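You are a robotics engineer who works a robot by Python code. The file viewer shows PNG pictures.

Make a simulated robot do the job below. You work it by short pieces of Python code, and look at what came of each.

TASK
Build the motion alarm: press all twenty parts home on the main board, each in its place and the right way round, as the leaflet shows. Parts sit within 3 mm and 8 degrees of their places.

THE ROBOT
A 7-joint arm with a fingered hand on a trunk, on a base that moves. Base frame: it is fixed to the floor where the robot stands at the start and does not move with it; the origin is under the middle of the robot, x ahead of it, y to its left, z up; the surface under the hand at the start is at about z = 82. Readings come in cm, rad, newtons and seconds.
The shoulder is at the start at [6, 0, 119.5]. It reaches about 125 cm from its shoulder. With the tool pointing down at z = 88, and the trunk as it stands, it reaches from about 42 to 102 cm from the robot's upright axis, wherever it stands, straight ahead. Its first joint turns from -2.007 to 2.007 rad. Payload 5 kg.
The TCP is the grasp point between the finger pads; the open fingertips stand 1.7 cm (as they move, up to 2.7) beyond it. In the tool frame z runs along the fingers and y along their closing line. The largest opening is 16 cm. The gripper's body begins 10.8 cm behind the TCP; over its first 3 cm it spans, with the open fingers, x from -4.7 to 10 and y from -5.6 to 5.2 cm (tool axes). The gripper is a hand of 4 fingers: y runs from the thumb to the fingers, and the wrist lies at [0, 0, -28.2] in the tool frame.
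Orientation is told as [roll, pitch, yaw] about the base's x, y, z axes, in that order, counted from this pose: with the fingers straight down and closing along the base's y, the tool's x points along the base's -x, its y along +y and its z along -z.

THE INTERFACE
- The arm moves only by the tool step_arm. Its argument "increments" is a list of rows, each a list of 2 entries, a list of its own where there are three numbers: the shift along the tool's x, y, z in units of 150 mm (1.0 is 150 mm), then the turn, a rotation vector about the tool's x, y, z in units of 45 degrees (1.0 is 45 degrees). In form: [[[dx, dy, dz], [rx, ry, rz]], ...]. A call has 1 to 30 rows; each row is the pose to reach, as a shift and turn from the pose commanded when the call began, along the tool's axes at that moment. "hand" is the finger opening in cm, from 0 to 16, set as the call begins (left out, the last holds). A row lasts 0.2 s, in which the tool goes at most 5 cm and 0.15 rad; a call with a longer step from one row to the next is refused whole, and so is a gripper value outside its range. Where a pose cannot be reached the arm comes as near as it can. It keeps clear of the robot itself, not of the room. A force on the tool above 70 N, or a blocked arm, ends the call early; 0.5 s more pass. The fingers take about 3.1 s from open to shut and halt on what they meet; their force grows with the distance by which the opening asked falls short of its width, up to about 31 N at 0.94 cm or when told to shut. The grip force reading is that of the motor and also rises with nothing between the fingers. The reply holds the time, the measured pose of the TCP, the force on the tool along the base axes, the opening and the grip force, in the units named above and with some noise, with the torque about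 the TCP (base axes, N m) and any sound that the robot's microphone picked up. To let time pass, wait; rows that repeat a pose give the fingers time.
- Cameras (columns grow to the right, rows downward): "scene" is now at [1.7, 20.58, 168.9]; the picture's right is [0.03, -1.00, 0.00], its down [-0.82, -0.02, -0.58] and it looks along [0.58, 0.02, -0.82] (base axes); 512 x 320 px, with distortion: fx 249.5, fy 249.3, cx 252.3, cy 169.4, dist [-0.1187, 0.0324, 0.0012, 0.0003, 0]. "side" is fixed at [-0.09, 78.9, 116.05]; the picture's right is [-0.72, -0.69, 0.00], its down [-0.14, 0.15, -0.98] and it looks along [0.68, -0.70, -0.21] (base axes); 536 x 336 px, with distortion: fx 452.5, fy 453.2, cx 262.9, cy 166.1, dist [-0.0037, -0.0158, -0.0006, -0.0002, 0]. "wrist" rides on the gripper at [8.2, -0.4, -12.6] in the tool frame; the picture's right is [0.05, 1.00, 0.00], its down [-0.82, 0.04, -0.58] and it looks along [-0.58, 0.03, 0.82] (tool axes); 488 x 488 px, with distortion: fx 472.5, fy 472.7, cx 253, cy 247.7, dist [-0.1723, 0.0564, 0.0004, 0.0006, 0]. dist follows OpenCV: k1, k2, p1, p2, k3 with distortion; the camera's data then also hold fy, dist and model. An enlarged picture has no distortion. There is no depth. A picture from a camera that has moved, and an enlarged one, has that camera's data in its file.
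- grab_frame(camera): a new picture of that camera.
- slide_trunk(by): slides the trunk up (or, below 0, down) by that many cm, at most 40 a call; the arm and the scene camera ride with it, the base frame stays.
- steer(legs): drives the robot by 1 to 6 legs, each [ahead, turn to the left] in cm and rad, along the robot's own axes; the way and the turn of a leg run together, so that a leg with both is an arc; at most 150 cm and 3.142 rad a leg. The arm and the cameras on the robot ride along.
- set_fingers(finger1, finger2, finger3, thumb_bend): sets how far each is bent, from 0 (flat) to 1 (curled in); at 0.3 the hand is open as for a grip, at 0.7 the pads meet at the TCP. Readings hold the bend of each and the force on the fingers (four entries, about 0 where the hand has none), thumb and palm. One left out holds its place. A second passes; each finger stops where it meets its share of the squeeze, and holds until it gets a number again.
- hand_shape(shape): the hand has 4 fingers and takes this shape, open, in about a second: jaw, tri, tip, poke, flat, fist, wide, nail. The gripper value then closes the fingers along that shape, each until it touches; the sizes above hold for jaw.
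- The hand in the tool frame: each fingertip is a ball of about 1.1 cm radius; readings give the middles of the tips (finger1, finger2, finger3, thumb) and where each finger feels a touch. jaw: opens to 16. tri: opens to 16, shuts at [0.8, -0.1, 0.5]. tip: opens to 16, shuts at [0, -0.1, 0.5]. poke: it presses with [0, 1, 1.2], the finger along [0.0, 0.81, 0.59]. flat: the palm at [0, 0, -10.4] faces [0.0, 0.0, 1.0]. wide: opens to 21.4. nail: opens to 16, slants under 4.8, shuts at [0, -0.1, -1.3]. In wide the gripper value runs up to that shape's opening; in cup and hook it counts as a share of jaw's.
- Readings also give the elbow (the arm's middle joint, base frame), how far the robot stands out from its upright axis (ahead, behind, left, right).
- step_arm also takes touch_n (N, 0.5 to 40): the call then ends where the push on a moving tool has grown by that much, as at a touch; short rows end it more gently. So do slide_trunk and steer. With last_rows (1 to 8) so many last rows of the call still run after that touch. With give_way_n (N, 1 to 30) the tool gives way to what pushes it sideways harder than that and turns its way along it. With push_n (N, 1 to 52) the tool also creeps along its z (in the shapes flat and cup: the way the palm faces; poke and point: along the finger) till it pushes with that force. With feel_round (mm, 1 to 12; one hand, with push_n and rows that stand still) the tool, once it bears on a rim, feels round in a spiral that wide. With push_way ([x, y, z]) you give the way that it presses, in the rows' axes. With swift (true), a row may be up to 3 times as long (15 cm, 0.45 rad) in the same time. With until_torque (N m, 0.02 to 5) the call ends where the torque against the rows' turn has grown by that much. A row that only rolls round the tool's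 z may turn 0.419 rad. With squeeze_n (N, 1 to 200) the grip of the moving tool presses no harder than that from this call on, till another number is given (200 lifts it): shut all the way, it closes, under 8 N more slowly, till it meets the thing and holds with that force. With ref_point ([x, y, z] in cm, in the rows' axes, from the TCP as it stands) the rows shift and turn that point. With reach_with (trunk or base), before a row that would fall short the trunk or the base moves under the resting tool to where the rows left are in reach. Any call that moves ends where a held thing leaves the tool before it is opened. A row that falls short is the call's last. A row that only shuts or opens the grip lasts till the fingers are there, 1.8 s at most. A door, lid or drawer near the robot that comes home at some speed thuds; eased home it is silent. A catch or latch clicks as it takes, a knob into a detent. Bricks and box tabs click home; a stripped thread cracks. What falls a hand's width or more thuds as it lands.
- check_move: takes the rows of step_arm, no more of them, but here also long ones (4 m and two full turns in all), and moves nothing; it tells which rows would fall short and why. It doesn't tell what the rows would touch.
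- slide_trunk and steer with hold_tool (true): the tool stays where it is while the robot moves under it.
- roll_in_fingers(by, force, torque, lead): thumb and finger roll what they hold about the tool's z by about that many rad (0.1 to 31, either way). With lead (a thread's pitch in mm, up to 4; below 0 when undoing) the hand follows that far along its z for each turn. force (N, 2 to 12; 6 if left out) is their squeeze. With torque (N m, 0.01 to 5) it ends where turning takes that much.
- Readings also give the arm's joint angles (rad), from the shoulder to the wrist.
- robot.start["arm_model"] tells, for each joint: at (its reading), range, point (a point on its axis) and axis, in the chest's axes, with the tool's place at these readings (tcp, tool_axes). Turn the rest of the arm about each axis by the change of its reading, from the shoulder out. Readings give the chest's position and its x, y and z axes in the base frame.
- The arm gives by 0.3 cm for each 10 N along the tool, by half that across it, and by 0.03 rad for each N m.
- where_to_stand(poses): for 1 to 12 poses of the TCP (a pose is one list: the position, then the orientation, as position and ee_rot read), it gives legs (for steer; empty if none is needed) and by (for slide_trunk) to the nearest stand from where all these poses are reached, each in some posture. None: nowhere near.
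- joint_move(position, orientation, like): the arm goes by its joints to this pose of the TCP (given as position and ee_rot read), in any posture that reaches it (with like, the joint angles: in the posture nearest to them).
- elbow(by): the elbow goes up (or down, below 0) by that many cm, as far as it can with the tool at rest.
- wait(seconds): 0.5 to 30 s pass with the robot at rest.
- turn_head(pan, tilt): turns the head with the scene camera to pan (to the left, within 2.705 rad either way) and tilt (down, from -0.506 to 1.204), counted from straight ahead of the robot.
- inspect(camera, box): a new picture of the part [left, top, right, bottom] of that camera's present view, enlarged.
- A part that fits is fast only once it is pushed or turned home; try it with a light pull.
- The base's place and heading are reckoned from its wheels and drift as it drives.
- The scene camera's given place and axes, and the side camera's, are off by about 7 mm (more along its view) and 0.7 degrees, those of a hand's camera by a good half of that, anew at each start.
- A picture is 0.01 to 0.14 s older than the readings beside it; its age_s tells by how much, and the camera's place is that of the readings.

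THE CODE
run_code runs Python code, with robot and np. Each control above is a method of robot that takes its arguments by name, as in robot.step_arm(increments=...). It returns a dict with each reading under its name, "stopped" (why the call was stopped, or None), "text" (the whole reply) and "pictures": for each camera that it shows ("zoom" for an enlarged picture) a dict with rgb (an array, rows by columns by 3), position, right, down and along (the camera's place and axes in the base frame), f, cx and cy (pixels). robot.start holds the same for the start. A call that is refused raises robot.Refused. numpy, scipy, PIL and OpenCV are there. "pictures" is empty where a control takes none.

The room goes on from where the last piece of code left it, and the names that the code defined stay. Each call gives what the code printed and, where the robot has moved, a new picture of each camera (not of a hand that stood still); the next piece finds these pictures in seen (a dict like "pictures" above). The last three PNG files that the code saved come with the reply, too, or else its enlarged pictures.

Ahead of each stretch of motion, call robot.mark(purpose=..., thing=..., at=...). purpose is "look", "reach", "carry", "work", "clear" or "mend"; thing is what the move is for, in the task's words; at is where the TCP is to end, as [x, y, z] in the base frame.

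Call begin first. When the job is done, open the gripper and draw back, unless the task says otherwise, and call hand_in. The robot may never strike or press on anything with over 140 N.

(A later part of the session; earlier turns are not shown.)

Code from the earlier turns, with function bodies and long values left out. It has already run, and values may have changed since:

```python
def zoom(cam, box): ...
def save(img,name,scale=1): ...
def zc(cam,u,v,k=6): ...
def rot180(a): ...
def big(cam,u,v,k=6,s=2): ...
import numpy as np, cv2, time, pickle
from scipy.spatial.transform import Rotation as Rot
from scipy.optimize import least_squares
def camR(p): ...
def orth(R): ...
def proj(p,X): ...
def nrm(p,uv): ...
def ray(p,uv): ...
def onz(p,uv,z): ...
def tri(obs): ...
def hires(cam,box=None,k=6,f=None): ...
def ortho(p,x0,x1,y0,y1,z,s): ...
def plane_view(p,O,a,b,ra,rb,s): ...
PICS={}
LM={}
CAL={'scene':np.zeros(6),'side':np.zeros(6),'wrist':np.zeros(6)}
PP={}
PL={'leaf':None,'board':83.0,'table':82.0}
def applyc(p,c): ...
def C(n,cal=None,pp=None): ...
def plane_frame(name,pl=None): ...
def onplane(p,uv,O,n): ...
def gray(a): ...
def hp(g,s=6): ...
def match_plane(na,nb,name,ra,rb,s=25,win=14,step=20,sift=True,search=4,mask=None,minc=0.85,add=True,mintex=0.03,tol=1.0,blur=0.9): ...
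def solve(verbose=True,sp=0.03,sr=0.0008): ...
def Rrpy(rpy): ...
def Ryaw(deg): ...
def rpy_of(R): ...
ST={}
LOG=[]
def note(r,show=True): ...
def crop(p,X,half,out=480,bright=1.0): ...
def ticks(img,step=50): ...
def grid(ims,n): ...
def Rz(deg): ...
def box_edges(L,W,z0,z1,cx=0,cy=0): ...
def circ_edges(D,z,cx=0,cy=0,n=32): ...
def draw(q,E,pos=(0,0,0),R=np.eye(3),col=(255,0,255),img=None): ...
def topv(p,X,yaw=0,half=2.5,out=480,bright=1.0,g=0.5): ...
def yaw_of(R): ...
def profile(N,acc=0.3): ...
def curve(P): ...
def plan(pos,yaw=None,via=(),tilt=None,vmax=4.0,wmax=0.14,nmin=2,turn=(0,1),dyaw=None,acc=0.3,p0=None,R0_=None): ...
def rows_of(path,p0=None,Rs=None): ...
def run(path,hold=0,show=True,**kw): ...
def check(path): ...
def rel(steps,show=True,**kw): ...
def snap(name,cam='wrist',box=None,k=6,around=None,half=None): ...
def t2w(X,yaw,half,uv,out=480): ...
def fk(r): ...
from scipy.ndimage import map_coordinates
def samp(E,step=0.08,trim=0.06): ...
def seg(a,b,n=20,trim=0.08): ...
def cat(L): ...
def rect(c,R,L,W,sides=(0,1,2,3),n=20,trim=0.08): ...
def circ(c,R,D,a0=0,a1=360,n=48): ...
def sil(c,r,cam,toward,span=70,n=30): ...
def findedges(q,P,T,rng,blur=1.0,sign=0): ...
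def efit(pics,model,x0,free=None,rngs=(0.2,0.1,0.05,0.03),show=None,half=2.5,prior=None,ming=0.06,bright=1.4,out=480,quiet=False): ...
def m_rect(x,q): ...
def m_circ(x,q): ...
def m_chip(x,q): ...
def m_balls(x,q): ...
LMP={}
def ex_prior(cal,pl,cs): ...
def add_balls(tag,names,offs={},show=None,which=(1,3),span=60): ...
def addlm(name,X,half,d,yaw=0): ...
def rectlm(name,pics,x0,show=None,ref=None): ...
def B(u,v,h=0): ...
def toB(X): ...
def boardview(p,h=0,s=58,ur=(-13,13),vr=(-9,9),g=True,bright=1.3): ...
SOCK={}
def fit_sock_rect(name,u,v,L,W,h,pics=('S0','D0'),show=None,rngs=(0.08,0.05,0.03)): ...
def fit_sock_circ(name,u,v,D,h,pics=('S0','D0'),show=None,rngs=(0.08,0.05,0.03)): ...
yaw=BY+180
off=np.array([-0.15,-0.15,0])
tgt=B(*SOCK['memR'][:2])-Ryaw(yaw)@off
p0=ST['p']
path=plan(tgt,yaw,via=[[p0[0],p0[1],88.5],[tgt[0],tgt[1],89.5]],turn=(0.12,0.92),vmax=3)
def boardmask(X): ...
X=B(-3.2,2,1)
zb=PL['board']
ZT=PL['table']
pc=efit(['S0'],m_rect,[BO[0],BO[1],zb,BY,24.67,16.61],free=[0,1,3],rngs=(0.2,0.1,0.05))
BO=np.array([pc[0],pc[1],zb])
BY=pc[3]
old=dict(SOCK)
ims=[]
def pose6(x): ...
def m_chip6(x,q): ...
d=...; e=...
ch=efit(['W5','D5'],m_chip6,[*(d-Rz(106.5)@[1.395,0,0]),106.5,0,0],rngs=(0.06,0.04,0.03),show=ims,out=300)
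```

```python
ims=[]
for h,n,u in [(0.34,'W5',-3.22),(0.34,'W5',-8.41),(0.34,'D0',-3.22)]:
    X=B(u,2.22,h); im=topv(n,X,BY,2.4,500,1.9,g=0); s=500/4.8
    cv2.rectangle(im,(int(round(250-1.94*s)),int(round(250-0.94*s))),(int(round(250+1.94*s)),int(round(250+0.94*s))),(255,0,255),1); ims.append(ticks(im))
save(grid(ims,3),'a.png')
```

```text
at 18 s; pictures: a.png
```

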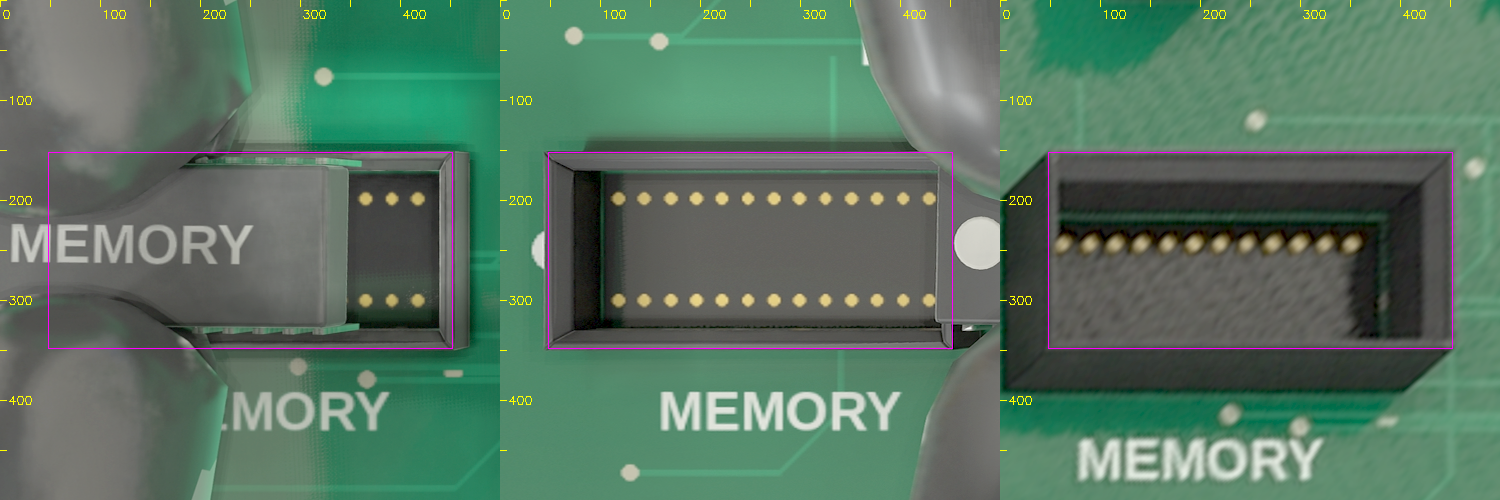

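```python
lib7 = r'''
FILLED=[]
def freemask(X):
    b=toB(X)
    if abs(b[0]-0.45)>11.6 or abs(b[1]-0.3)>8.1: return False
    for k,x in SOCK.items():
        L,W=(x[3],x[4]) if len(x)==5 else (x[3],x[3])
        if abs(b[0]-x[0])<L/2+0.35 and -W/2-0.55<b[1]-x[1]<W/2+0.35: return False
    return True
def locate(name,refs=('S0','D0'),search=10,verbose=True):
    """refine one picture's pose against the board's print"""
    PP[name]=np.zeros(6)
    for it in range(2):
        ms=[]
        for rf in refs:
            import io,contextlib
            with contextlib.redirect_stdout(io.StringIO()):
                m=match_plane(name,rf,'board',(-61,-29),(-63,-38),s=25,win=9,step=7,minc=0.8,sift=False,search=search if it==0 else 4,mask=freemask,blur=1.25,add=False,tol=0.8)
            if m is not None and len(m[3])>=10: ms.append(m)
        if not ms: print('locate failed',name); return None
        O,a,b,n=plane_frame('board'); uv=np.vstack([m[3] for m in ms]); Y=np.vstack([onplane(C(m[1]),m[4],O,n) for m in ms])
        def res(x):
            q=applyc(PICS[name],CAL[PICS[name]['cam']]+x); d=(onplane(q,uv,O,n)-Y)[:,:2]
            return np.r_[d.ravel()/0.01*min(1,np.sqrt(50/len(uv))),x/np.array([.1,.1,.1,.002,.002,.002])]
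        r=least_squares(res,PP[name],loss='soft_l1',x_scale=[.1,.1,.1,.002,.002,.002]); PP[name]=r.x
    e=(onplane(C(name),uv,O,n)-Y)[:,:2]
    if verbose: print('located',name,len(uv),'rms',np.sqrt((e**2).mean()).round(4),'span',np.ptp(toB(Y),axis=0)[:2].round(1),r.x.round(4))
    return r.x
def nudge(d,dyaw=0,about=None,n=None,vmax=1.0,level=False,**kw):
    """move the held part by d (base frame) and turn it by dyaw about a point, relative to the commanded pose"""
    d=np.asarray(d,float); p0=ST['p']; Rs=ST['R']; about=p0 if about is None else np.asarray(about)
    N=n or max(2,int(np.ceil(np.linalg.norm(d)/vmax*1.4))); path=[]
    for f in profile(N):
        g=min(1,f*1.6); Q=Rz(dyaw*g)
        path.append((about+Q@(p0-about)+d*[g,g,f],Q@Rs))
    return run(path,**kw)
'''
open('lib7.py','w').write(lib7); exec(lib7)
SOCK['memR']=np.array([-3.222,2.22,0.34,3.88,1.88]); SOCK['memL']=np.array([-8.415,2.222,0.34,3.88,1.88])
T=B(-3.222,2.22,0.34+0.72+0.2); d=T-ch[:3]; print(d)
pA=ST['p'].copy()
r=nudge(d,BY+180-ch[3],about=ch[:3],hold=1)
print('moved',ST['p']-pA)
W6=snap('W6',box=[60,20,430,350]); D6=snap('D6','side',around=B(-3.2,2,1),half=4); locate('W6')
ims=[]
ch2=efit(['W6','D6'],m_chip6,[*(ch[:3]+ST['p']-pA),BY+180,0,0],rngs=(0.1,0.06,0.04,0.03),show=ims,out=500,bright=1.7)
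print('chip in board',toB(ch2[:3]),ch2[3]-BY-180,'in tool',(ch2[:3]-ST['p'])@ST['R'])
save(grid(ims,2),'a.png')
```

```text
[-0.07588192 -0.12668804 -0.97401882]
t 18.4 p [51.65, 48.13, 84.77] rpy [  0.97   0.11 107.26] F [2.4, 0.8, 7.2] T [-0.14, 0.59, -0.12] w 0.33 g 9.6 ff [3.0, 9.2, 3.5, 0.1, 9.1, 0.0] tips [0.0, 1.19, -1.08] [0.02, -1.74, -1.29] stop None {'touch': [[3.06, 9.51, 1.26], [0.03, 0.33, -0.17], [-3.02, 9.6, 1.28], [-0.01, -0.85, -0.1]], "joints allow a turn about the tool's z of": [6.283, -1.222]}
moved [-0.06 -0.05 -0.68]
located W6 312 rms 0.007 span [12.6 10.3] [ 0.0145 -0.0831 -0.0728 -0.0005 -0.0024 -0.0005]
fit [ 51.9    48.415  85.171 106.477   0.487  -0.56 ] inliers [0.8, 0.61]
chip in board [-3.2799169   2.27945853  1.48474864] -0.3742138145088916 in tool [-0.19737553 -0.31671477 -0.40715134]
at 18 s; pictures: scene, wrist, side, a.png
```

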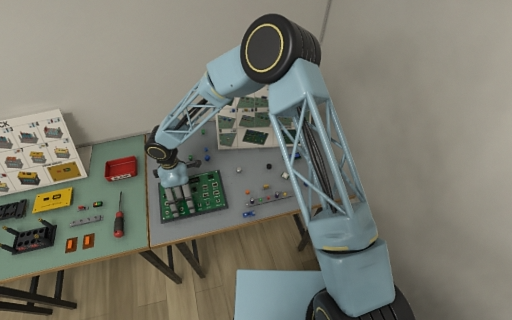

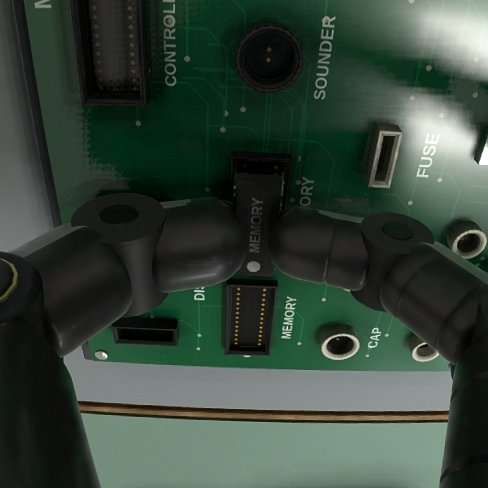

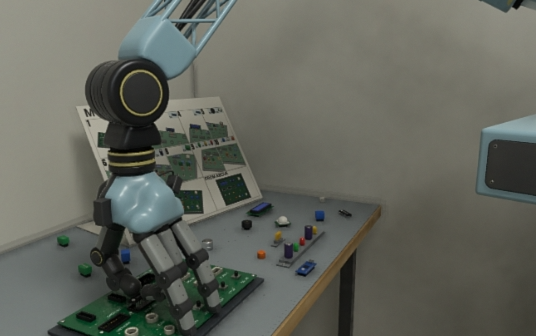

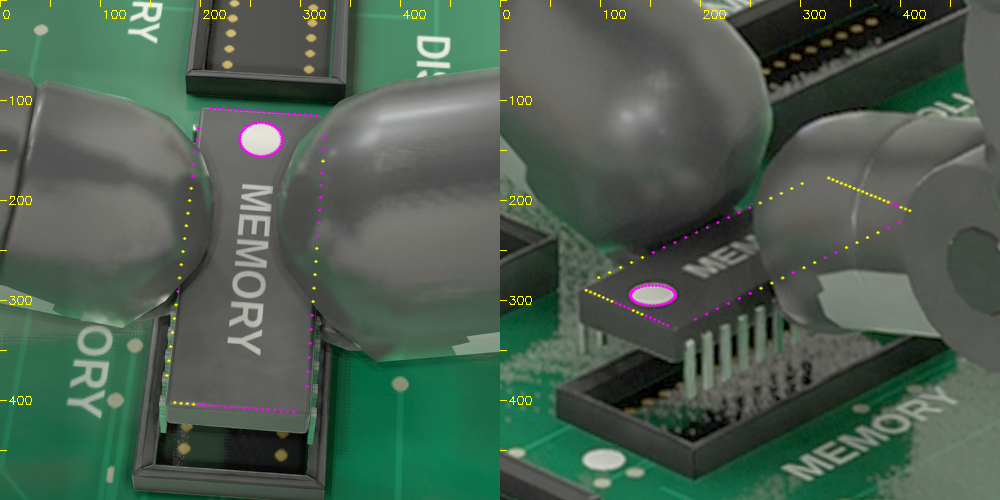

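```python
for l in LOG[-5:]: print(l['clock'],l['bend'],l['fingertips'],l['finger forces'],l['gripper_width'])
D6b=snap('D6b','side',[80,230,260,336]); save(D6b['rgb'],'a.png')
```

```text
9.7 [0.02, 0.69, 0.02, 0.54] [[3.02, 12.37, -1.44], [-0.01, 2.31, -1.22], [-3.02, 12.46, -1.49], [0.02, -2.47, -1.37]] [0.0, 0.0, 0.1, 0.1, 0.1, 0.1] 2.52
10.6 [0.02, 0.69, 0.02, 0.54] [[3.02, 12.37, -1.44], [-0.01, 2.31, -1.22], [-3.02, 12.46, -1.49], [0.02, -2.47, -1.37]] [0.1, 0.0, 0.0, 0.1, 0.0, 0.0] 2.52
12.3 [0.08, 0.74, 0.08, 0.59] [[2.96, 11.67, -0.82], [0.0, 1.19, -1.08], [-3.0, 11.72, -0.8], [0.02, -1.74, -1.29]] [0.0, 6.7, 0.1, 0.0, 6.9, 0.0] 0.36
17.6 [0.27, 0.74, 0.26, 0.59] [[3.01, 9.64, 0.4], [0.0, 1.19, -1.08], [-3.0, 9.46, 0.47], [0.02, -1.74, -1.29]] [0.1, 9.2, 0.0, 0.0, 9.1, 0.0] 0.33
18.4 [0.27, 0.74, 0.26, 0.59] [[3.01, 9.64, 0.4], [0.0, 1.19, -1.08], [-3.01, 9.63, 0.37], [0.02, -1.74, -1.29]] [3.0, 9.2, 3.5, 0.1, 9.1, 0.0] 0.33
at 18 s; pictures: a.png
```

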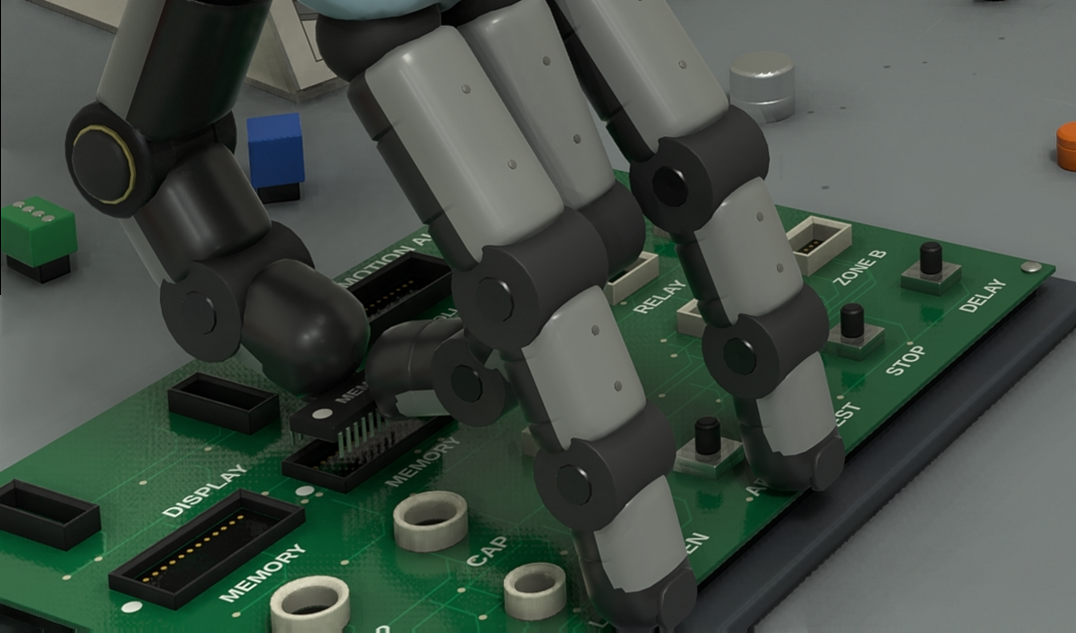

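```python
robot.mark(purpose='mend',thing='memory chip',at=[51.63,48.05,84.5])
r=note(robot.set_fingers(finger1=0.0,finger3=0.0)); print(r['bend'],r['fingertips'])
W7=snap('W7',box=[60,20,430,350]); D7=snap('D7','side',around=B(-3.2,2,1),half=4); locate('W7')
ims=[]
ch3=efit(['W7','D7'],m_chip6,[*(ch2[:3]+ST['p']-W6['tcp']),BY+180,0,0],rngs=(0.1,0.06,0.04,0.03),show=ims,out=500,bright=1.7)
print('chip in board',toB(ch3[:3]),ch3[3]-BY-180,'in tool',(ch3[:3]-ST['p'])@ST['R'])
save(grid(ims,2),'a.png')
```

```text
t 19.4 p [51.6, 48.06, 84.54] rpy [  0.11   0.06 107.31] F [0.5, -0.7, 0.4] T [-0.05, 0.01, 0.0] w 11.7 g 9.0 ff [0.1, 9.1, 0.0, 0.0, 9.1, 0.0] tips [0.0, 1.19, -1.08] [0.02, -1.74, -1.29] stop None {'mean force': [0.74, 0.65, 2.0], 'touch': [None, [-0.02, 0.4, -0.2], None, [0.06, -0.9, -0.03]]}
[0.14, 0.74, 0.13, 0.59] [[2.98, 11.09, -0.48], [0.0, 1.19, -1.08], [-2.99, 11.09, -0.45], [0.02, -1.74, -1.29]]
located W7 284 rms 0.007 span [12.1 10.1] [-0.1816 -0.0216  0.0233  0.0008 -0.0019  0.0007]
fit [ 51.871  48.359  84.906 106.624  -0.084  -0.439] inliers [0.77, 0.62]
chip in board [-3.23431257  2.23540185  1.21938572] -0.22753389308519445 in tool [-0.20418881 -0.34719911 -0.36684965]
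at 19 s; pictures: scene, wrist, side, a.png
```

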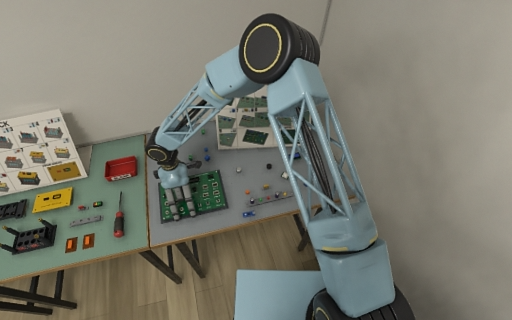

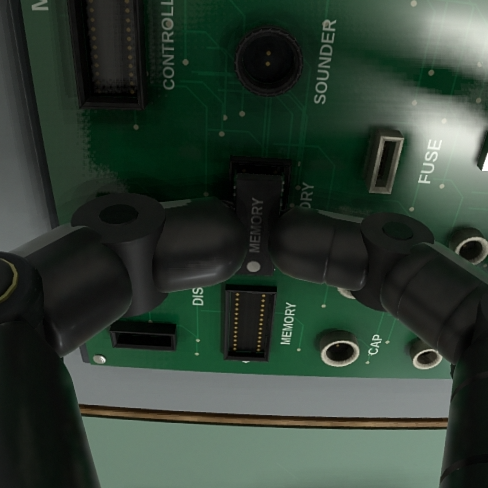

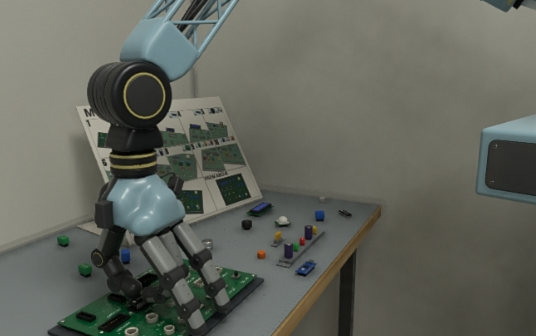

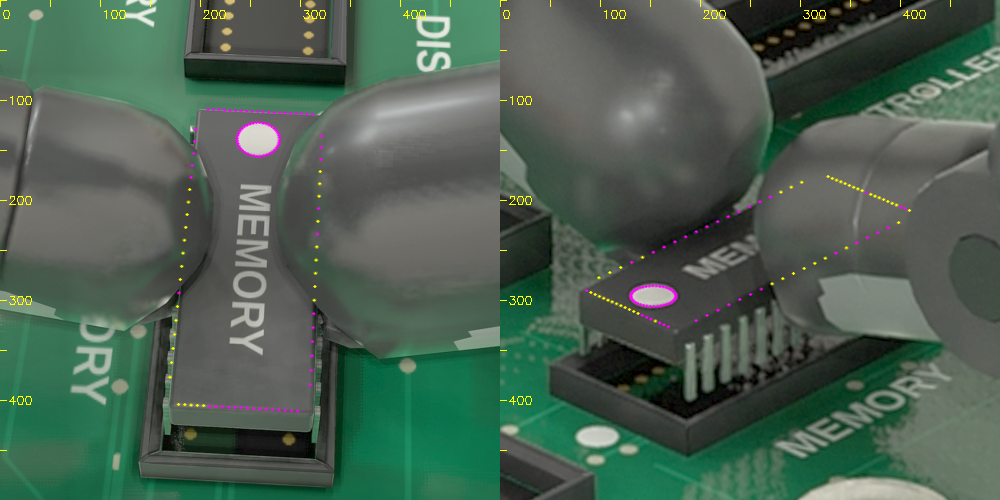

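```python
robot.mark(purpose='work',thing='memory chip',at=[51.6,48.05,84.05])
r=rel([[0,0,-0.1*i] for i in range(1,9)],touch_n=6); print(r['bend'],r['fingertips'])
def chipnow(tag,prev,X,bright=1.7):
    w=snap('W'+tag,box=[60,20,430,350]); d=snap('D'+tag,'side',around=X,half=4); locate('W'+tag)
    ims=[]
    c=efit(['W'+tag,'D'+tag],m_chip6,prev,rngs=(0.1,0.06,0.04,0.03),show=ims,out=500,bright=bright)
    print('chip in board',toB(c[:3]),c[3]-BY-180,'in tool',(c[:3]-ST['p'])@ST['R'])
    save(grid(ims,2),'a.png'); return c
ch4=chipnow('8',[*(ch3[:3]+ST['p']-W7['tcp']),*ch3[3:]],B(-3.2,2.2,0.7))
```

```text
t 21.5 p [51.67, 48.1, 83.94] rpy [  0.11   0.06 107.31] F [-0.2, -1.9, 2.0] T [0.0, -0.02, 0.0] w 11.87 g 10.1 ff [0.0, 10.6, 0.1, 0.1, 9.9, 0.1] tips [0.0, 1.19, -1.08] [0.02, -1.74, -1.29] stop stopped in row 8: the force on the tool changed by as much as was asked; the commanded pose now lies on the row's line, as far along as the tool got {'touch': [None, [0.0, 0.52, -0.2], None, [0.01, -0.83, -0.22]], "joints allow a turn about the tool's z of": [6.283, -1.222], 'heard': 'snap', 'stopped in row 8': "the force on the tool changed by as much as was asked; the commanded pose now lies on the row's line, as far along as the tool got"}
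[0.12, 0.74, 0.12, 0.59] [[3.03, 11.24, -0.58], [0.0, 1.19, -1.08], [-2.94, 11.38, -0.57], [0.02, -1.74, -1.29]]
located W8 275 rms 0.0072 span [11.7 10. ] [-0.2447 -0.0143  0.0101 -0.0001 -0.0006  0.0007]
fit [ 51.937  48.47   84.328 105.962  -4.905  -1.442] inliers [0.57, 0.3]
chip in board [-3.32113136  2.33052315  0.641801  ] -0.8896210218437091 in tool [-0.27285951 -0.36424157 -0.38936774]
at 21 s; pictures: scene, wrist, side, a.png
```

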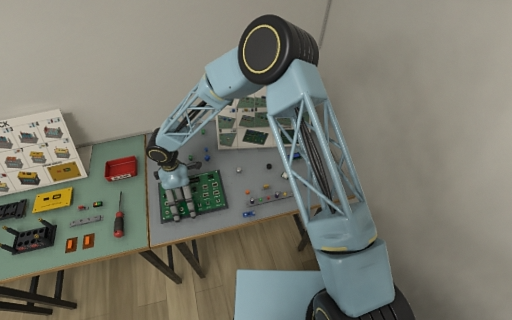

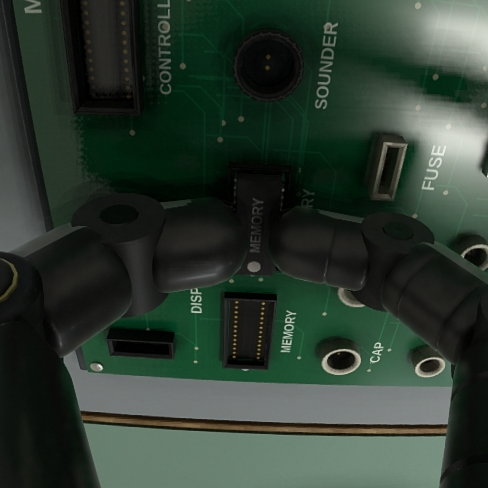

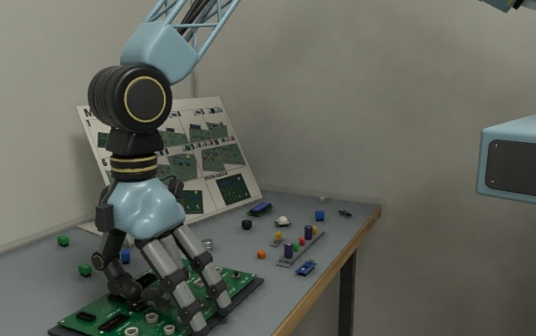

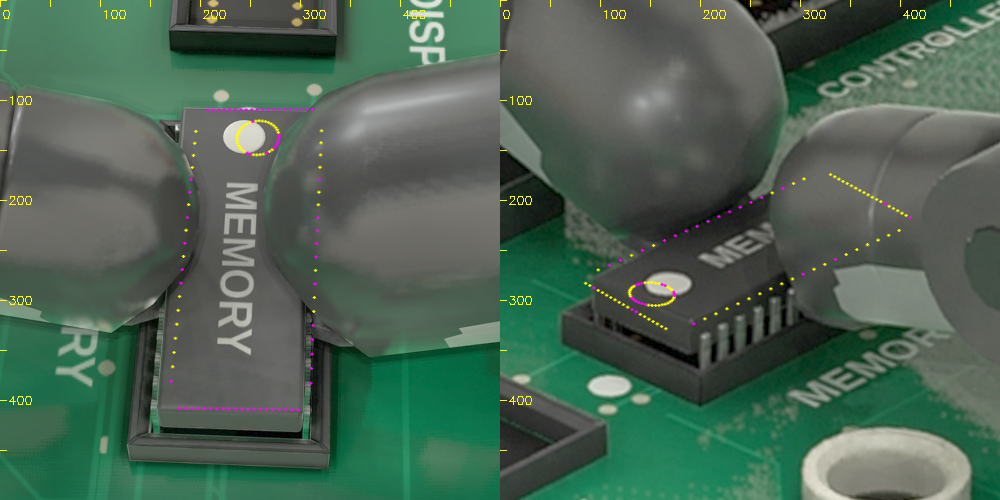

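```python
ims=[]
c=efit(['W8','D8'],m_chip6,[*B(-3.222,2.22,0.72),BY+180,0,0],rngs=(0.06,0.04,0.03),show=ims,out=400,bright=1.7)
print('chip in board',toB(c[:3]),c[3]-BY-180,'in tool',(c[:3]-ST['p'])@ST['R'])
for n in ['W1','W2','W5','W6','W7','W8']:
    q=C(n); p=PICS[n]; print(n,((q['position']-p['tcp'])@p['Rt']).round(3),np.degrees(Rot.from_matrix((camR(q)@p['Rt']).T).as_euler('xyz')).round(3))
ims+=[topv(n,[54.5,-8,82.82],0,3,400,1.4) for n in ('S0','D0')]
save(grid(ims,4),'a.png')
o=ortho(C('S0'),35,85,-25,30,ZT,22)
for x in range(35,86,5):
    cv2.line(o,(0,(85-x)*22),(2000,(85-x)*22),(255,255,0),1); cv2.putText(o,str(x),(2,(85-x)*22-3),0,0.5,(255,255,0),1)
for y in range(-25,31,5):
    cv2.line(o,((30-y)*22,0),((30-y)*22,2000),(255,255,0),1); cv2.putText(o,str(y),((30-y)*22+2,20),0,0.5,(255,255,0),1)
save(o,'b.png')
```

```text
fit [ 51.843  48.375  84.432 106.974  -0.903  -0.716] inliers [0.81, 0.35]
chip in board [-3.25829193  2.21264284  0.74528391] 0.12239646219012457 in tool [-0.21087194 -0.24565035 -0.49255174]
W1 [  8.007  -0.645 -12.729] [-35.733  -0.456  87.074]
W2 [  8.154  -0.605 -12.645] [-35.905  -0.476  86.964]
W5 [  7.992  -0.678 -12.751] [-35.768  -0.545  87.144]
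W6 [  8.035  -0.683 -12.689] [-35.867  -0.667  87.157]
W7 [  7.999  -0.74  -12.654] [-35.764  -0.556  87.117]
W8 [  8.01   -0.641 -12.819] [-35.727  -0.551  87.147]
at 21 s; pictures: a.png, b.png
```

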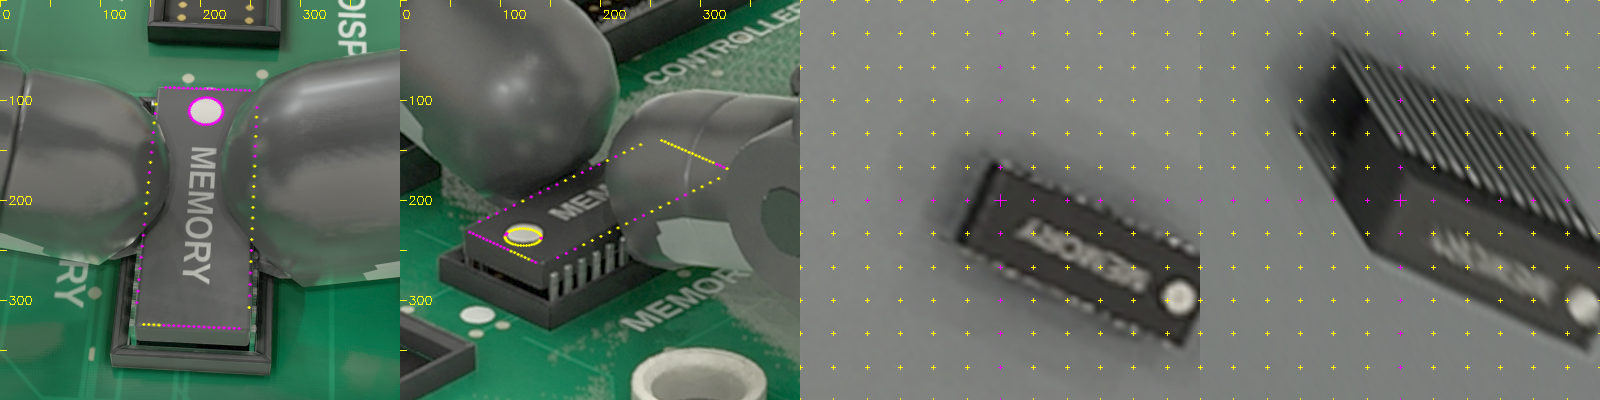

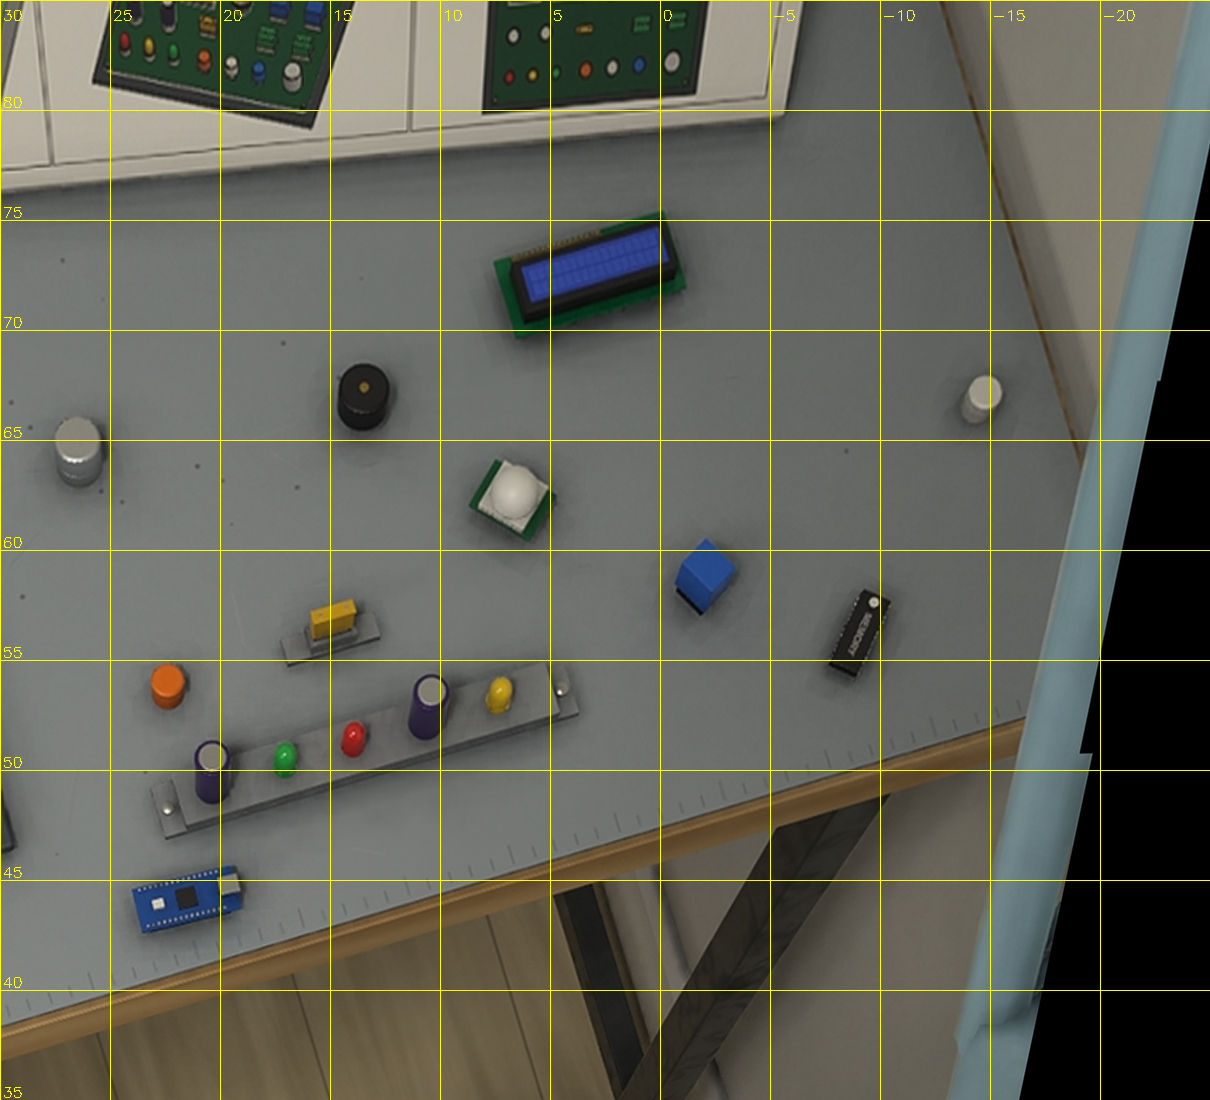

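```python
HE_P=np.array([8.01,-0.67,-12.73]); HE_R=Rot.from_euler('xyz',[-35.76,-0.55,87.13],degrees=True).as_matrix()
_snap=snap
def snap(name,cam='wrist',box=None,k=6,around=None,half=None):
    p=_snap(name,cam,box,k,around,half)
    if cam=='wrist':
        Rc=(p['Rt']@HE_R).T; p['given']={k_:p[k_] for k_ in ('position','right','down','along')}
        p['position']=p['tcp']+p['Rt']@HE_P; p['right'],p['down'],p['along']=Rc; p['cam']='hand'
    return p
CAL['hand']=np.zeros(6)
def tool(n,X): p=PICS[n]; return (np.asarray(X)-p['tcp'])@p['Rt']
for nm,a,b in [('f dip',(137,622),(1173,656)),('t ip',(729,490),(276,598))]:
    X,e=tri([(C('D1'),np.array(a)/1.6),(C('W1'),np.array(b)/0.42)]); print(nm,tool('W1',X).round(2),np.round(e,2))
for nm,a,b in [('t mcp',(830,277),(660,428)),('f dip',(137,622),(366,466))]:
    X,e=tri([(C('D1'),np.array(a)/1.6),(C('S1'),np.array(b)/2)]); print(nm,tool('W1',X).round(2),np.round(e,2))
q=C('D2'); 
def toolplane(q,uv,n,x): 
    p=PICS[n]; return tool(n,onplane(q,np.array(uv,float),p['tcp']+p['Rt'][:,0]*x,p['Rt'][:,0]))
# side view in the finger plane
def sideview(n,x=0,s=40):
    p=PICS[n]; im=plane_view(C(n),p['tcp']+p['Rt'][:,0]*x,-p['Rt'][:,1],p['Rt'][:,2],(-14,11),(-13,3),s)
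    im=np.ascontiguousarray((255*(im/255.)**(1/1.5)).astype(np.uint8))
    for i in range(-14,11):
        cv2.putText(im,str(-i),((i+14)*s-6,12),0,0.4,(255,255,0),1)
        for j in range(-13,3): cv2.drawMarker(im,((i+14)*s,(j+13)*s),(255,255,0),cv2.MARKER_CROSS,5,1)
    for j in range(-13,3): cv2.putText(im,str(j),(2,(j+13)*s+4),0,0.4,(255,255,0),1)
    return im
save(sideview('D1'),'a.png')
ims=[]
c2=efit(['S0','D0'],m_chip,[55.87,-8.9,82.83,-24,3.53,1.33,1.395,0.445],free=[0,1,2,3],rngs=(0.15,0.08,0.04),show=ims,out=360)
ims+=[topv(n,[57.8,-1.5,84.25],0,2,360,1.3) for n in ('S0','D0')]
save(grid(ims,4),'b.png')
```

```text
f dip [ 0.99  4.79 -2.03] [0.01 0.01]
t ip [ 1.24 -4.83 -2.1 ] [0.02 0.02]
t mcp [ 1.36 -6.87 -5.71] [0.04 0.04]
f dip [ 0.95  4.81 -2.05] [0.03 0.03]
fit [ 55.878  -8.837  82.861 -25.108   3.53    1.33    1.395   0.445] inliers [0.97, 0.93]
at 21 s; pictures: a.png, b.png
```

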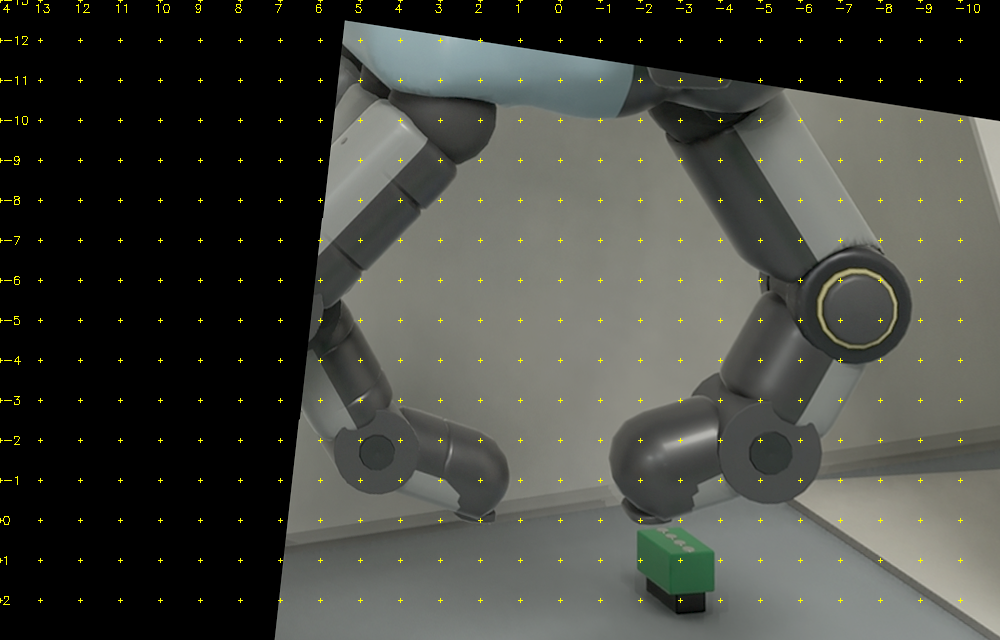

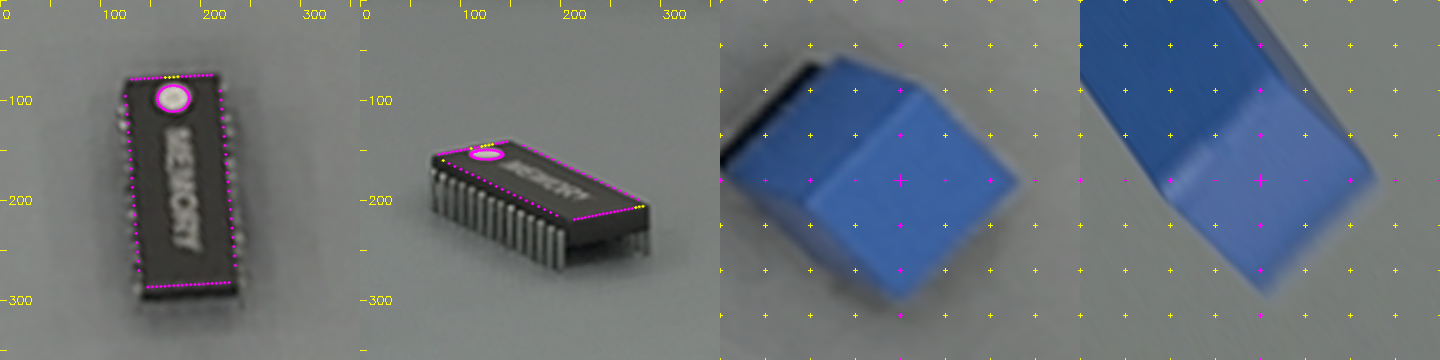

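```python
def release_and_go(w,path_fn,thing,nxt,tgt,up=1.2,**kw):
    robot.mark(purpose='clear',thing=thing,at=(ST['p']+[0,0,up]).tolist())
    r=rel([[0,0,0]],hand=w,squeeze_n=200)
    robot.mark(purpose='reach',thing=nxt,at=np.asarray(tgt,float).tolist())
    return run(path_fn(),hold=1,**kw)
tgt=np.array([c2[0],c2[1],85.2]); p0=ST['p'].copy()
pf=lambda: plan(tgt,c2[3],via=[[p0[0],p0[1],93],[tgt[0],tgt[1],94]],turn=(0.06,0.92),vmax=4.5)
print(len(pf())); check(pf())
r=release_and_go(1.7,pf,'memory chip','second memory chip',tgt); print(r['bend'],r['elbow'])
W9=snap('W9',box=[60,20,488,330]); D9=snap('D9','side',around=c2[:3],half=7)
ims=[]
cw=efit(['W9'],m_chip,c2,free=[0,1,2,3],prior={2:0.02},rngs=(0.3,0.15,0.08,0.04),show=ims,out=500,half=4)
ims.append(crop('D9',c2[:3]+[0,0,1],6,500,1.4)['rgb']); save(grid(ims,2),'a.png')
```

```text
28
every row is in reach
fingertips at the last pose, as now bent (base frame): [[57.9, 2.6, 85.8], [56.3, -7.8, 86.3], [63.3, 0.1, 85.9], [55.1, -10.4, 86.5]]
t 23.2 p [51.68, 48.13, 83.9] rpy [  0.11   0.06 107.31] F [-0.6, 0.0, -0.1] T [0.01, -0.05, 0.0] w 1.77 g 0.1 ff [0.0, 0.1, 0.1, 0.1, 0.1, 0.0] tips [-0.05, 1.9, -1.01] [0.05, -2.2, -1.42] stop None {'mean force': [-0.2, -0.36, 0.64], "joints allow a turn about the tool's z of": [6.283, -1.222]}
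t 29.1 p [55.79, -8.94, 85.28] rpy [  0.23  -0.11 -25.32] F [0.2, -0.2, 0.3] T [0.0, 0.03, -0.01] w 1.75 g 0.0 ff [0.0, 0.0, 0.0, 0.0, 0.1, 0.1] tips [-0.05, 1.9, -1.01] [0.05, -2.2, -1.42] stop None {"joints allow a turn about the tool's z of": [5.411, -2.793]}
[0.01, 0.71, 0.01, 0.56] [38.5, -10.01, 156.44]
fit [ 55.528  -8.886  83.637 -24.629   3.53    1.33    1.395   0.445] inliers [0.72]
at 29 s; pictures: scene, wrist, side, a.png
```

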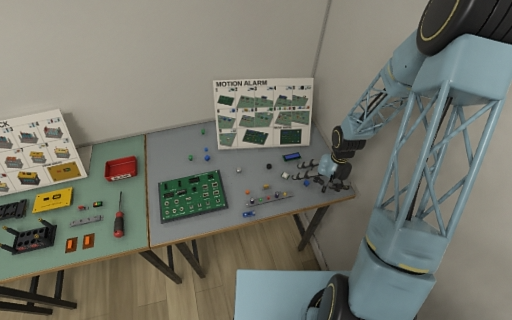

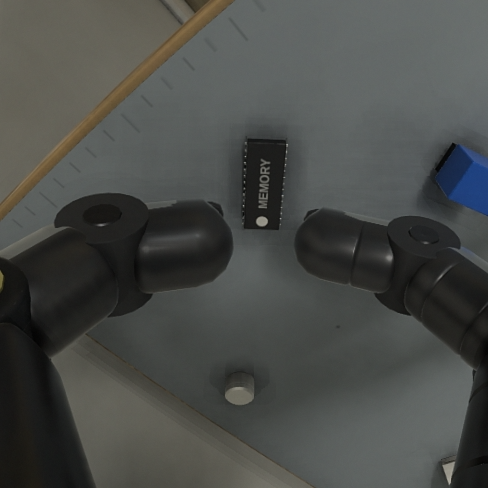

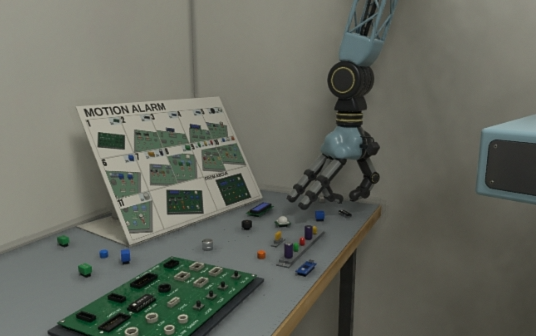

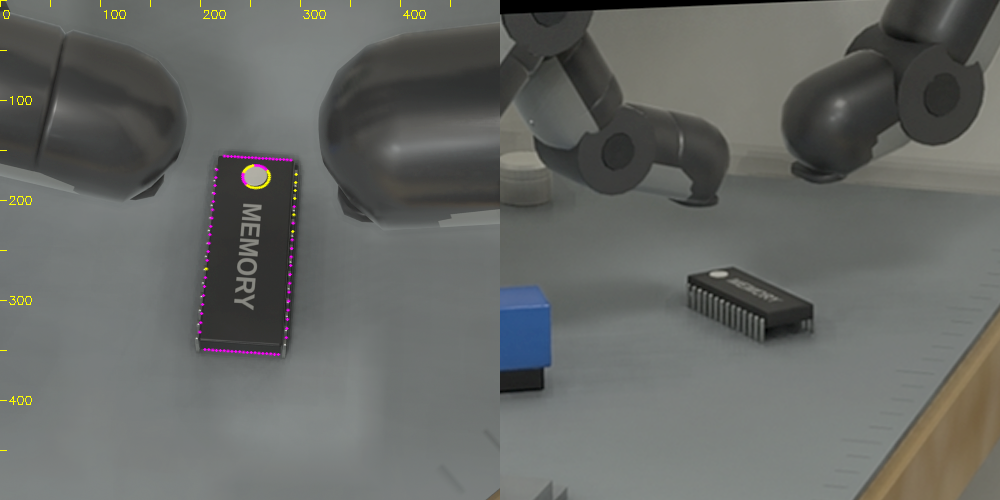

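```python
def m_box(x,q,L,W,t,extra=None):
    """top face plus the lower edges of the faces that the camera sees"""
    c,R=pose6(x); d=(q['position']-c)@R; near=[]
    if abs(d[1])>W/2+0.15*d[2]: near.append(0 if d[1]>0 else 2)
    if abs(d[0])>L/2+0.15*d[2]: near.append(3 if d[0]>0 else 1)
    o=[rect(c,R,L,W)]
    if near: o.append(rect(c-R[:,2]*t,R,L,W,near))
    if extra: o+=extra(c,R)
    return cat(o)
def m_chip6(x,q): return m_box(x,q,3.53,1.33,0.33,lambda c,R:[circ(c+R@[1.395,0,0.0],R,0.445,n=40)])
def gfit(pics,model,x0,rad=0.3,step=0.06,axes=(0,1),yaws=(0,),**kw):
    """coarse search for the best start, then the edge fit"""
    cams=[C(p) if isinstance(p,str) else p for p in pics]; x0=np.array(x0,float); pre=[]
    for q in cams:
        P,T=model(x0,q); uv=proj(q,P); pc=q['f']/np.linalg.norm(P.mean(0)-q['position']); m=pc*(rad*1.6+0.4)+10
        lo=np.maximum(np.floor(uv.min(0)-m).astype(int),0); hi=np.ceil(uv.max(0)+m).astype(int)
        sub=np.sqrt(q['rgb'][lo[1]:hi[1],lo[0]:hi[0]].astype(np.float32)+4); sub=cv2.GaussianBlur(sub,(0,0),max(1,pc*0.008))
        gx=cv2.Sobel(sub,cv2.CV_32F,1,0)/8; gy=cv2.Sobel(sub,cv2.CV_32F,0,1)/8; sg=max(0.7,pc*step*0.4)
        Jxx,Jxy,Jyy=(gx*gx).sum(-1),(gx*gy).sum(-1),(gy*gy).sum(-1); nr=Jxx+Jyy+0.08**2
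        pre.append((lo,[cv2.GaussianBlur(J/nr,(0,0),sg) for J in (Jxx,Jxy,Jyy)]))
    best=(-1,None); g=np.arange(-rad,rad+1e-6,step)
    offs=np.zeros((len(g)**len(axes),3)); offs[:,list(axes)]=np.stack(np.meshgrid(*[g]*len(axes)),-1).reshape(-1,len(axes))
    for dy in yaws:
        x=x0.copy()
        if dy: x[3]+=dy
        sc=0
        for q,(lo,J) in zip(cams,pre):
            P,T=model(x,q); t=proj(q,P+T*0.01)-proj(q,P); t/=np.linalg.norm(t,axis=1,keepdims=True); nx,ny=t[:,1],-t[:,0]
            uv=proj(q,P[None]+offs[:,None])-lo; v=[map_coordinates(j,[uv[...,1],uv[...,0]],order=1) for j in J]
            sc=sc+(v[0]*nx*nx+2*v[1]*nx*ny+v[2]*ny*ny).mean(1)
        i=sc.argmax()
        if sc[i]>best[0]: y=x.copy(); y[:3]+=offs[i]; best=(sc[i],y)
    kw.setdefault('rngs',(step,0.04,0.025))
    return efit(cams,model,best[1],**kw)
ims=[]
cw=gfit(['W9'],m_chip6,[*c2[:2],82.83,c2[3],0,0],free=[0,1,3],show=ims,out=400)
save(ims[0],'a.png'); print('in tool',(cw[:3]-ST['p'])@ST['R'])
```

```text
fit [ 55.992  -9.026  82.83  -24.99    0.      0.   ] inliers [0.59]
in tool [-0.21398279 -0.00111181  2.45044802]
at 29 s; pictures: a.png
```

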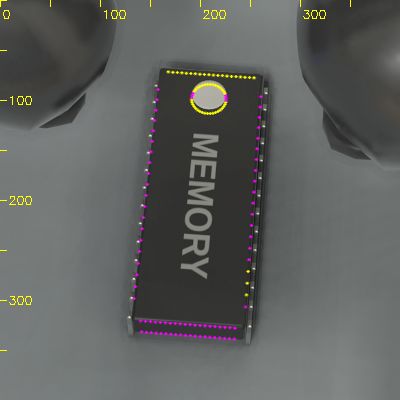

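```python
ims=[]
cw=gfit(['W9'],m_chip6,[*cw[:2],82.9,cw[3],0,0],free=[0,1,2,3],axes=(0,1,2),rad=0.24,show=ims,out=300)
print('in tool',(cw[:3]-ST['p'])@ST['R'])
add_balls('ball9_',['W9','D9'],{},ims)
for k in ['ball9_1','ball9_3']:
    X,e=tri([(C(n),uv) for n,uv in LM[k].items()]); print(tool('W9',X),e)
    LM.pop(k); LMP.pop(k)
cj=efit(['W9','D9'],m_chip6,cw,free=[0,1,2,3],rngs=(0.1,0.05,0.03)); print('in tool',(cj[:3]-ST['p'])@ST['R'])
save(ims[0],'a.png')
```

```text
fit [ 55.88   -8.996  83.098 -24.812   0.      0.   ] inliers [0.96]
in tool [-0.10052087 -0.02100256  2.18251584]
fit [-0.019 -0.114  1.073] inliers [0.93]
fit [-0.063 -0.074  1.066] inliers [0.9]
fit [ 0.012 -0.128  1.27 ] inliers [0.8]
fit [ 0.018 -0.032  1.269] inliers [0.93]
[-0.1216924   1.93896455 -1.07983848] [0.008808701700243917, 0.008808701700249555]
[-0.07119065 -2.26340042 -1.42695686] [0.03371953977154426, 0.033719539771504145]
fit [ 55.878  -8.996  83.101 -24.809   0.      0.   ] inliers [0.94, 0.51]
in tool [-0.09891567 -0.02161794  2.17886557]
at 29 s; pictures: a.png
```

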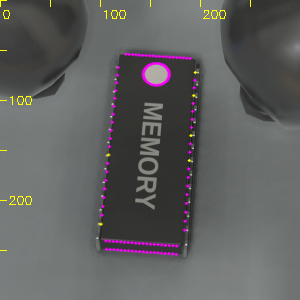

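```python
def m_chipf(x,q): return m_box(x,q,x[6],x[7],x[8],lambda c,R:[circ(c+R@[x[9],0,0.0],R,0.445,n=40)])
ims=[]
x=efit(['W9','D9','D0','S0'],m_chipf,[55.95,-9.0,82.86,-25,0,0,3.58,1.35,0.33,1.41],free=[0,1,2,3,6,7,8,9],rngs=(0.1,0.06,0.04,0.03),show=ims,out=380)
print((x[:3]-ST['p'])@ST['R'])
save(grid(ims,4),'a.png')
```

```text
fit [ 56.04   -9.055  82.778 -24.73    0.      0.      3.594   1.36    0.342   1.435] inliers [0.96, 0.89, 0.85, 0.3]
[-0.26964422 -0.00693026  2.50242492]
at 29 s; pictures: a.png
```

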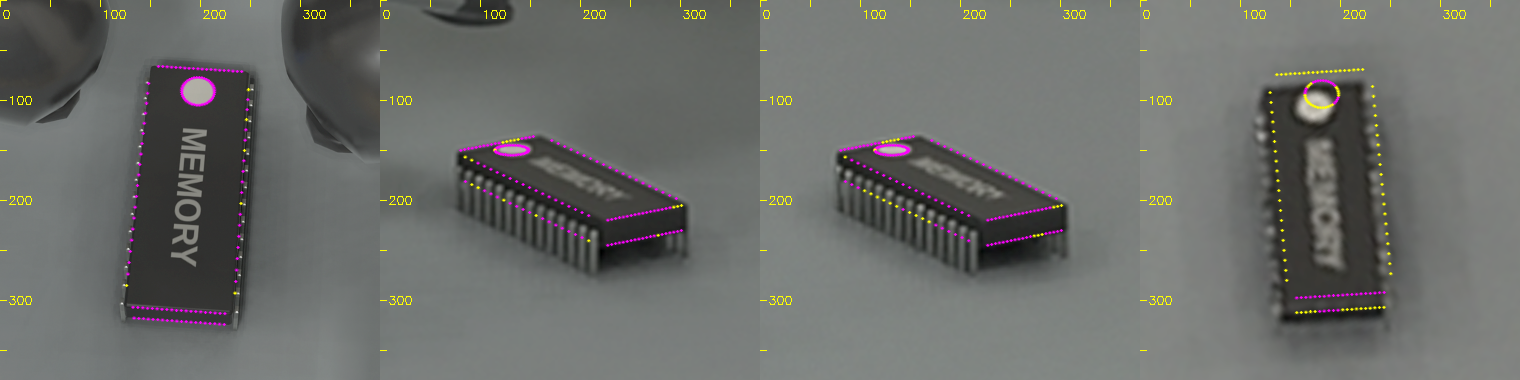

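```python
def m_chip6(x,q): return m_box(x,q,3.6,1.36,0.345,lambda c,R:[circ(c+R@[1.435,0,0.0],R,0.45,n=40)])
d=ST['R']@np.array([-0.25,0.12,0]); d[2]=82.42-ST['p'][2]
robot.mark(purpose='reach',thing='second memory chip',at=(ST['p']+d).tolist())
r=nudge(d,-24.8-yaw_of(ST['R']),vmax=1.2)
r=rel([[0,0,0]],hand=0.06); print(r['bend'],r['fingertips'])
W10=snap('W10',around=ST['p'],half=3.3); D10=snap('D10','side',around=ST['p'],half=4)
X=ST['p']+[0,0,0.4]
save(np.hstack([crop('W10',X,2.6,500,1.5)['rgb'],crop('D10',X,3.2,500,1.5)['rgb']]),'a.png')
```

```text
t 30.4 p [55.98, -9.0, 82.48] rpy [  0.17  -0.06 -24.81] F [-0.1, -0.2, -0.6] T [0.01, 0.03, 0.0] w 1.75 g 0.0 ff [0.0, 0.1, 0.1, 0.1, 0.0, 0.0] tips [-0.05, 1.9, -1.01] [0.05, -2.2, -1.42] stop None {"joints allow a turn about the tool's z of": [5.411, -2.793]}
t 31.9 p [56.0, -8.99, 82.51] rpy [  0.06  -0.17 -24.81] F [0.4, 0.6, 2.4] T [0.11, -0.01, -0.01] w 0.27 g 30.4 ff [0.6, 25.8, 0.5, 0.1, 26.1, 0.0] tips [-0.03, 1.23, -1.26] [0.02, -1.65, -1.24] stop None {'mean force': [0.07, 0.14, 0.66], 'touch': [[2.97, 11.19, 0.45], [0.04, 0.43, -0.19], [-2.98, 11.25, 0.53], [0.05, -0.85, -0.15]], "joints allow a turn about the tool's z of": [5.411, -2.793]}
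[0.12, 0.74, 0.13, 0.59] [[2.98, 11.21, -0.44], [-0.03, 1.23, -1.26], [-2.99, 11.23, -0.58], [0.02, -1.65, -1.24]]
at 32 s; pictures: scene, wrist, side, a.png
```

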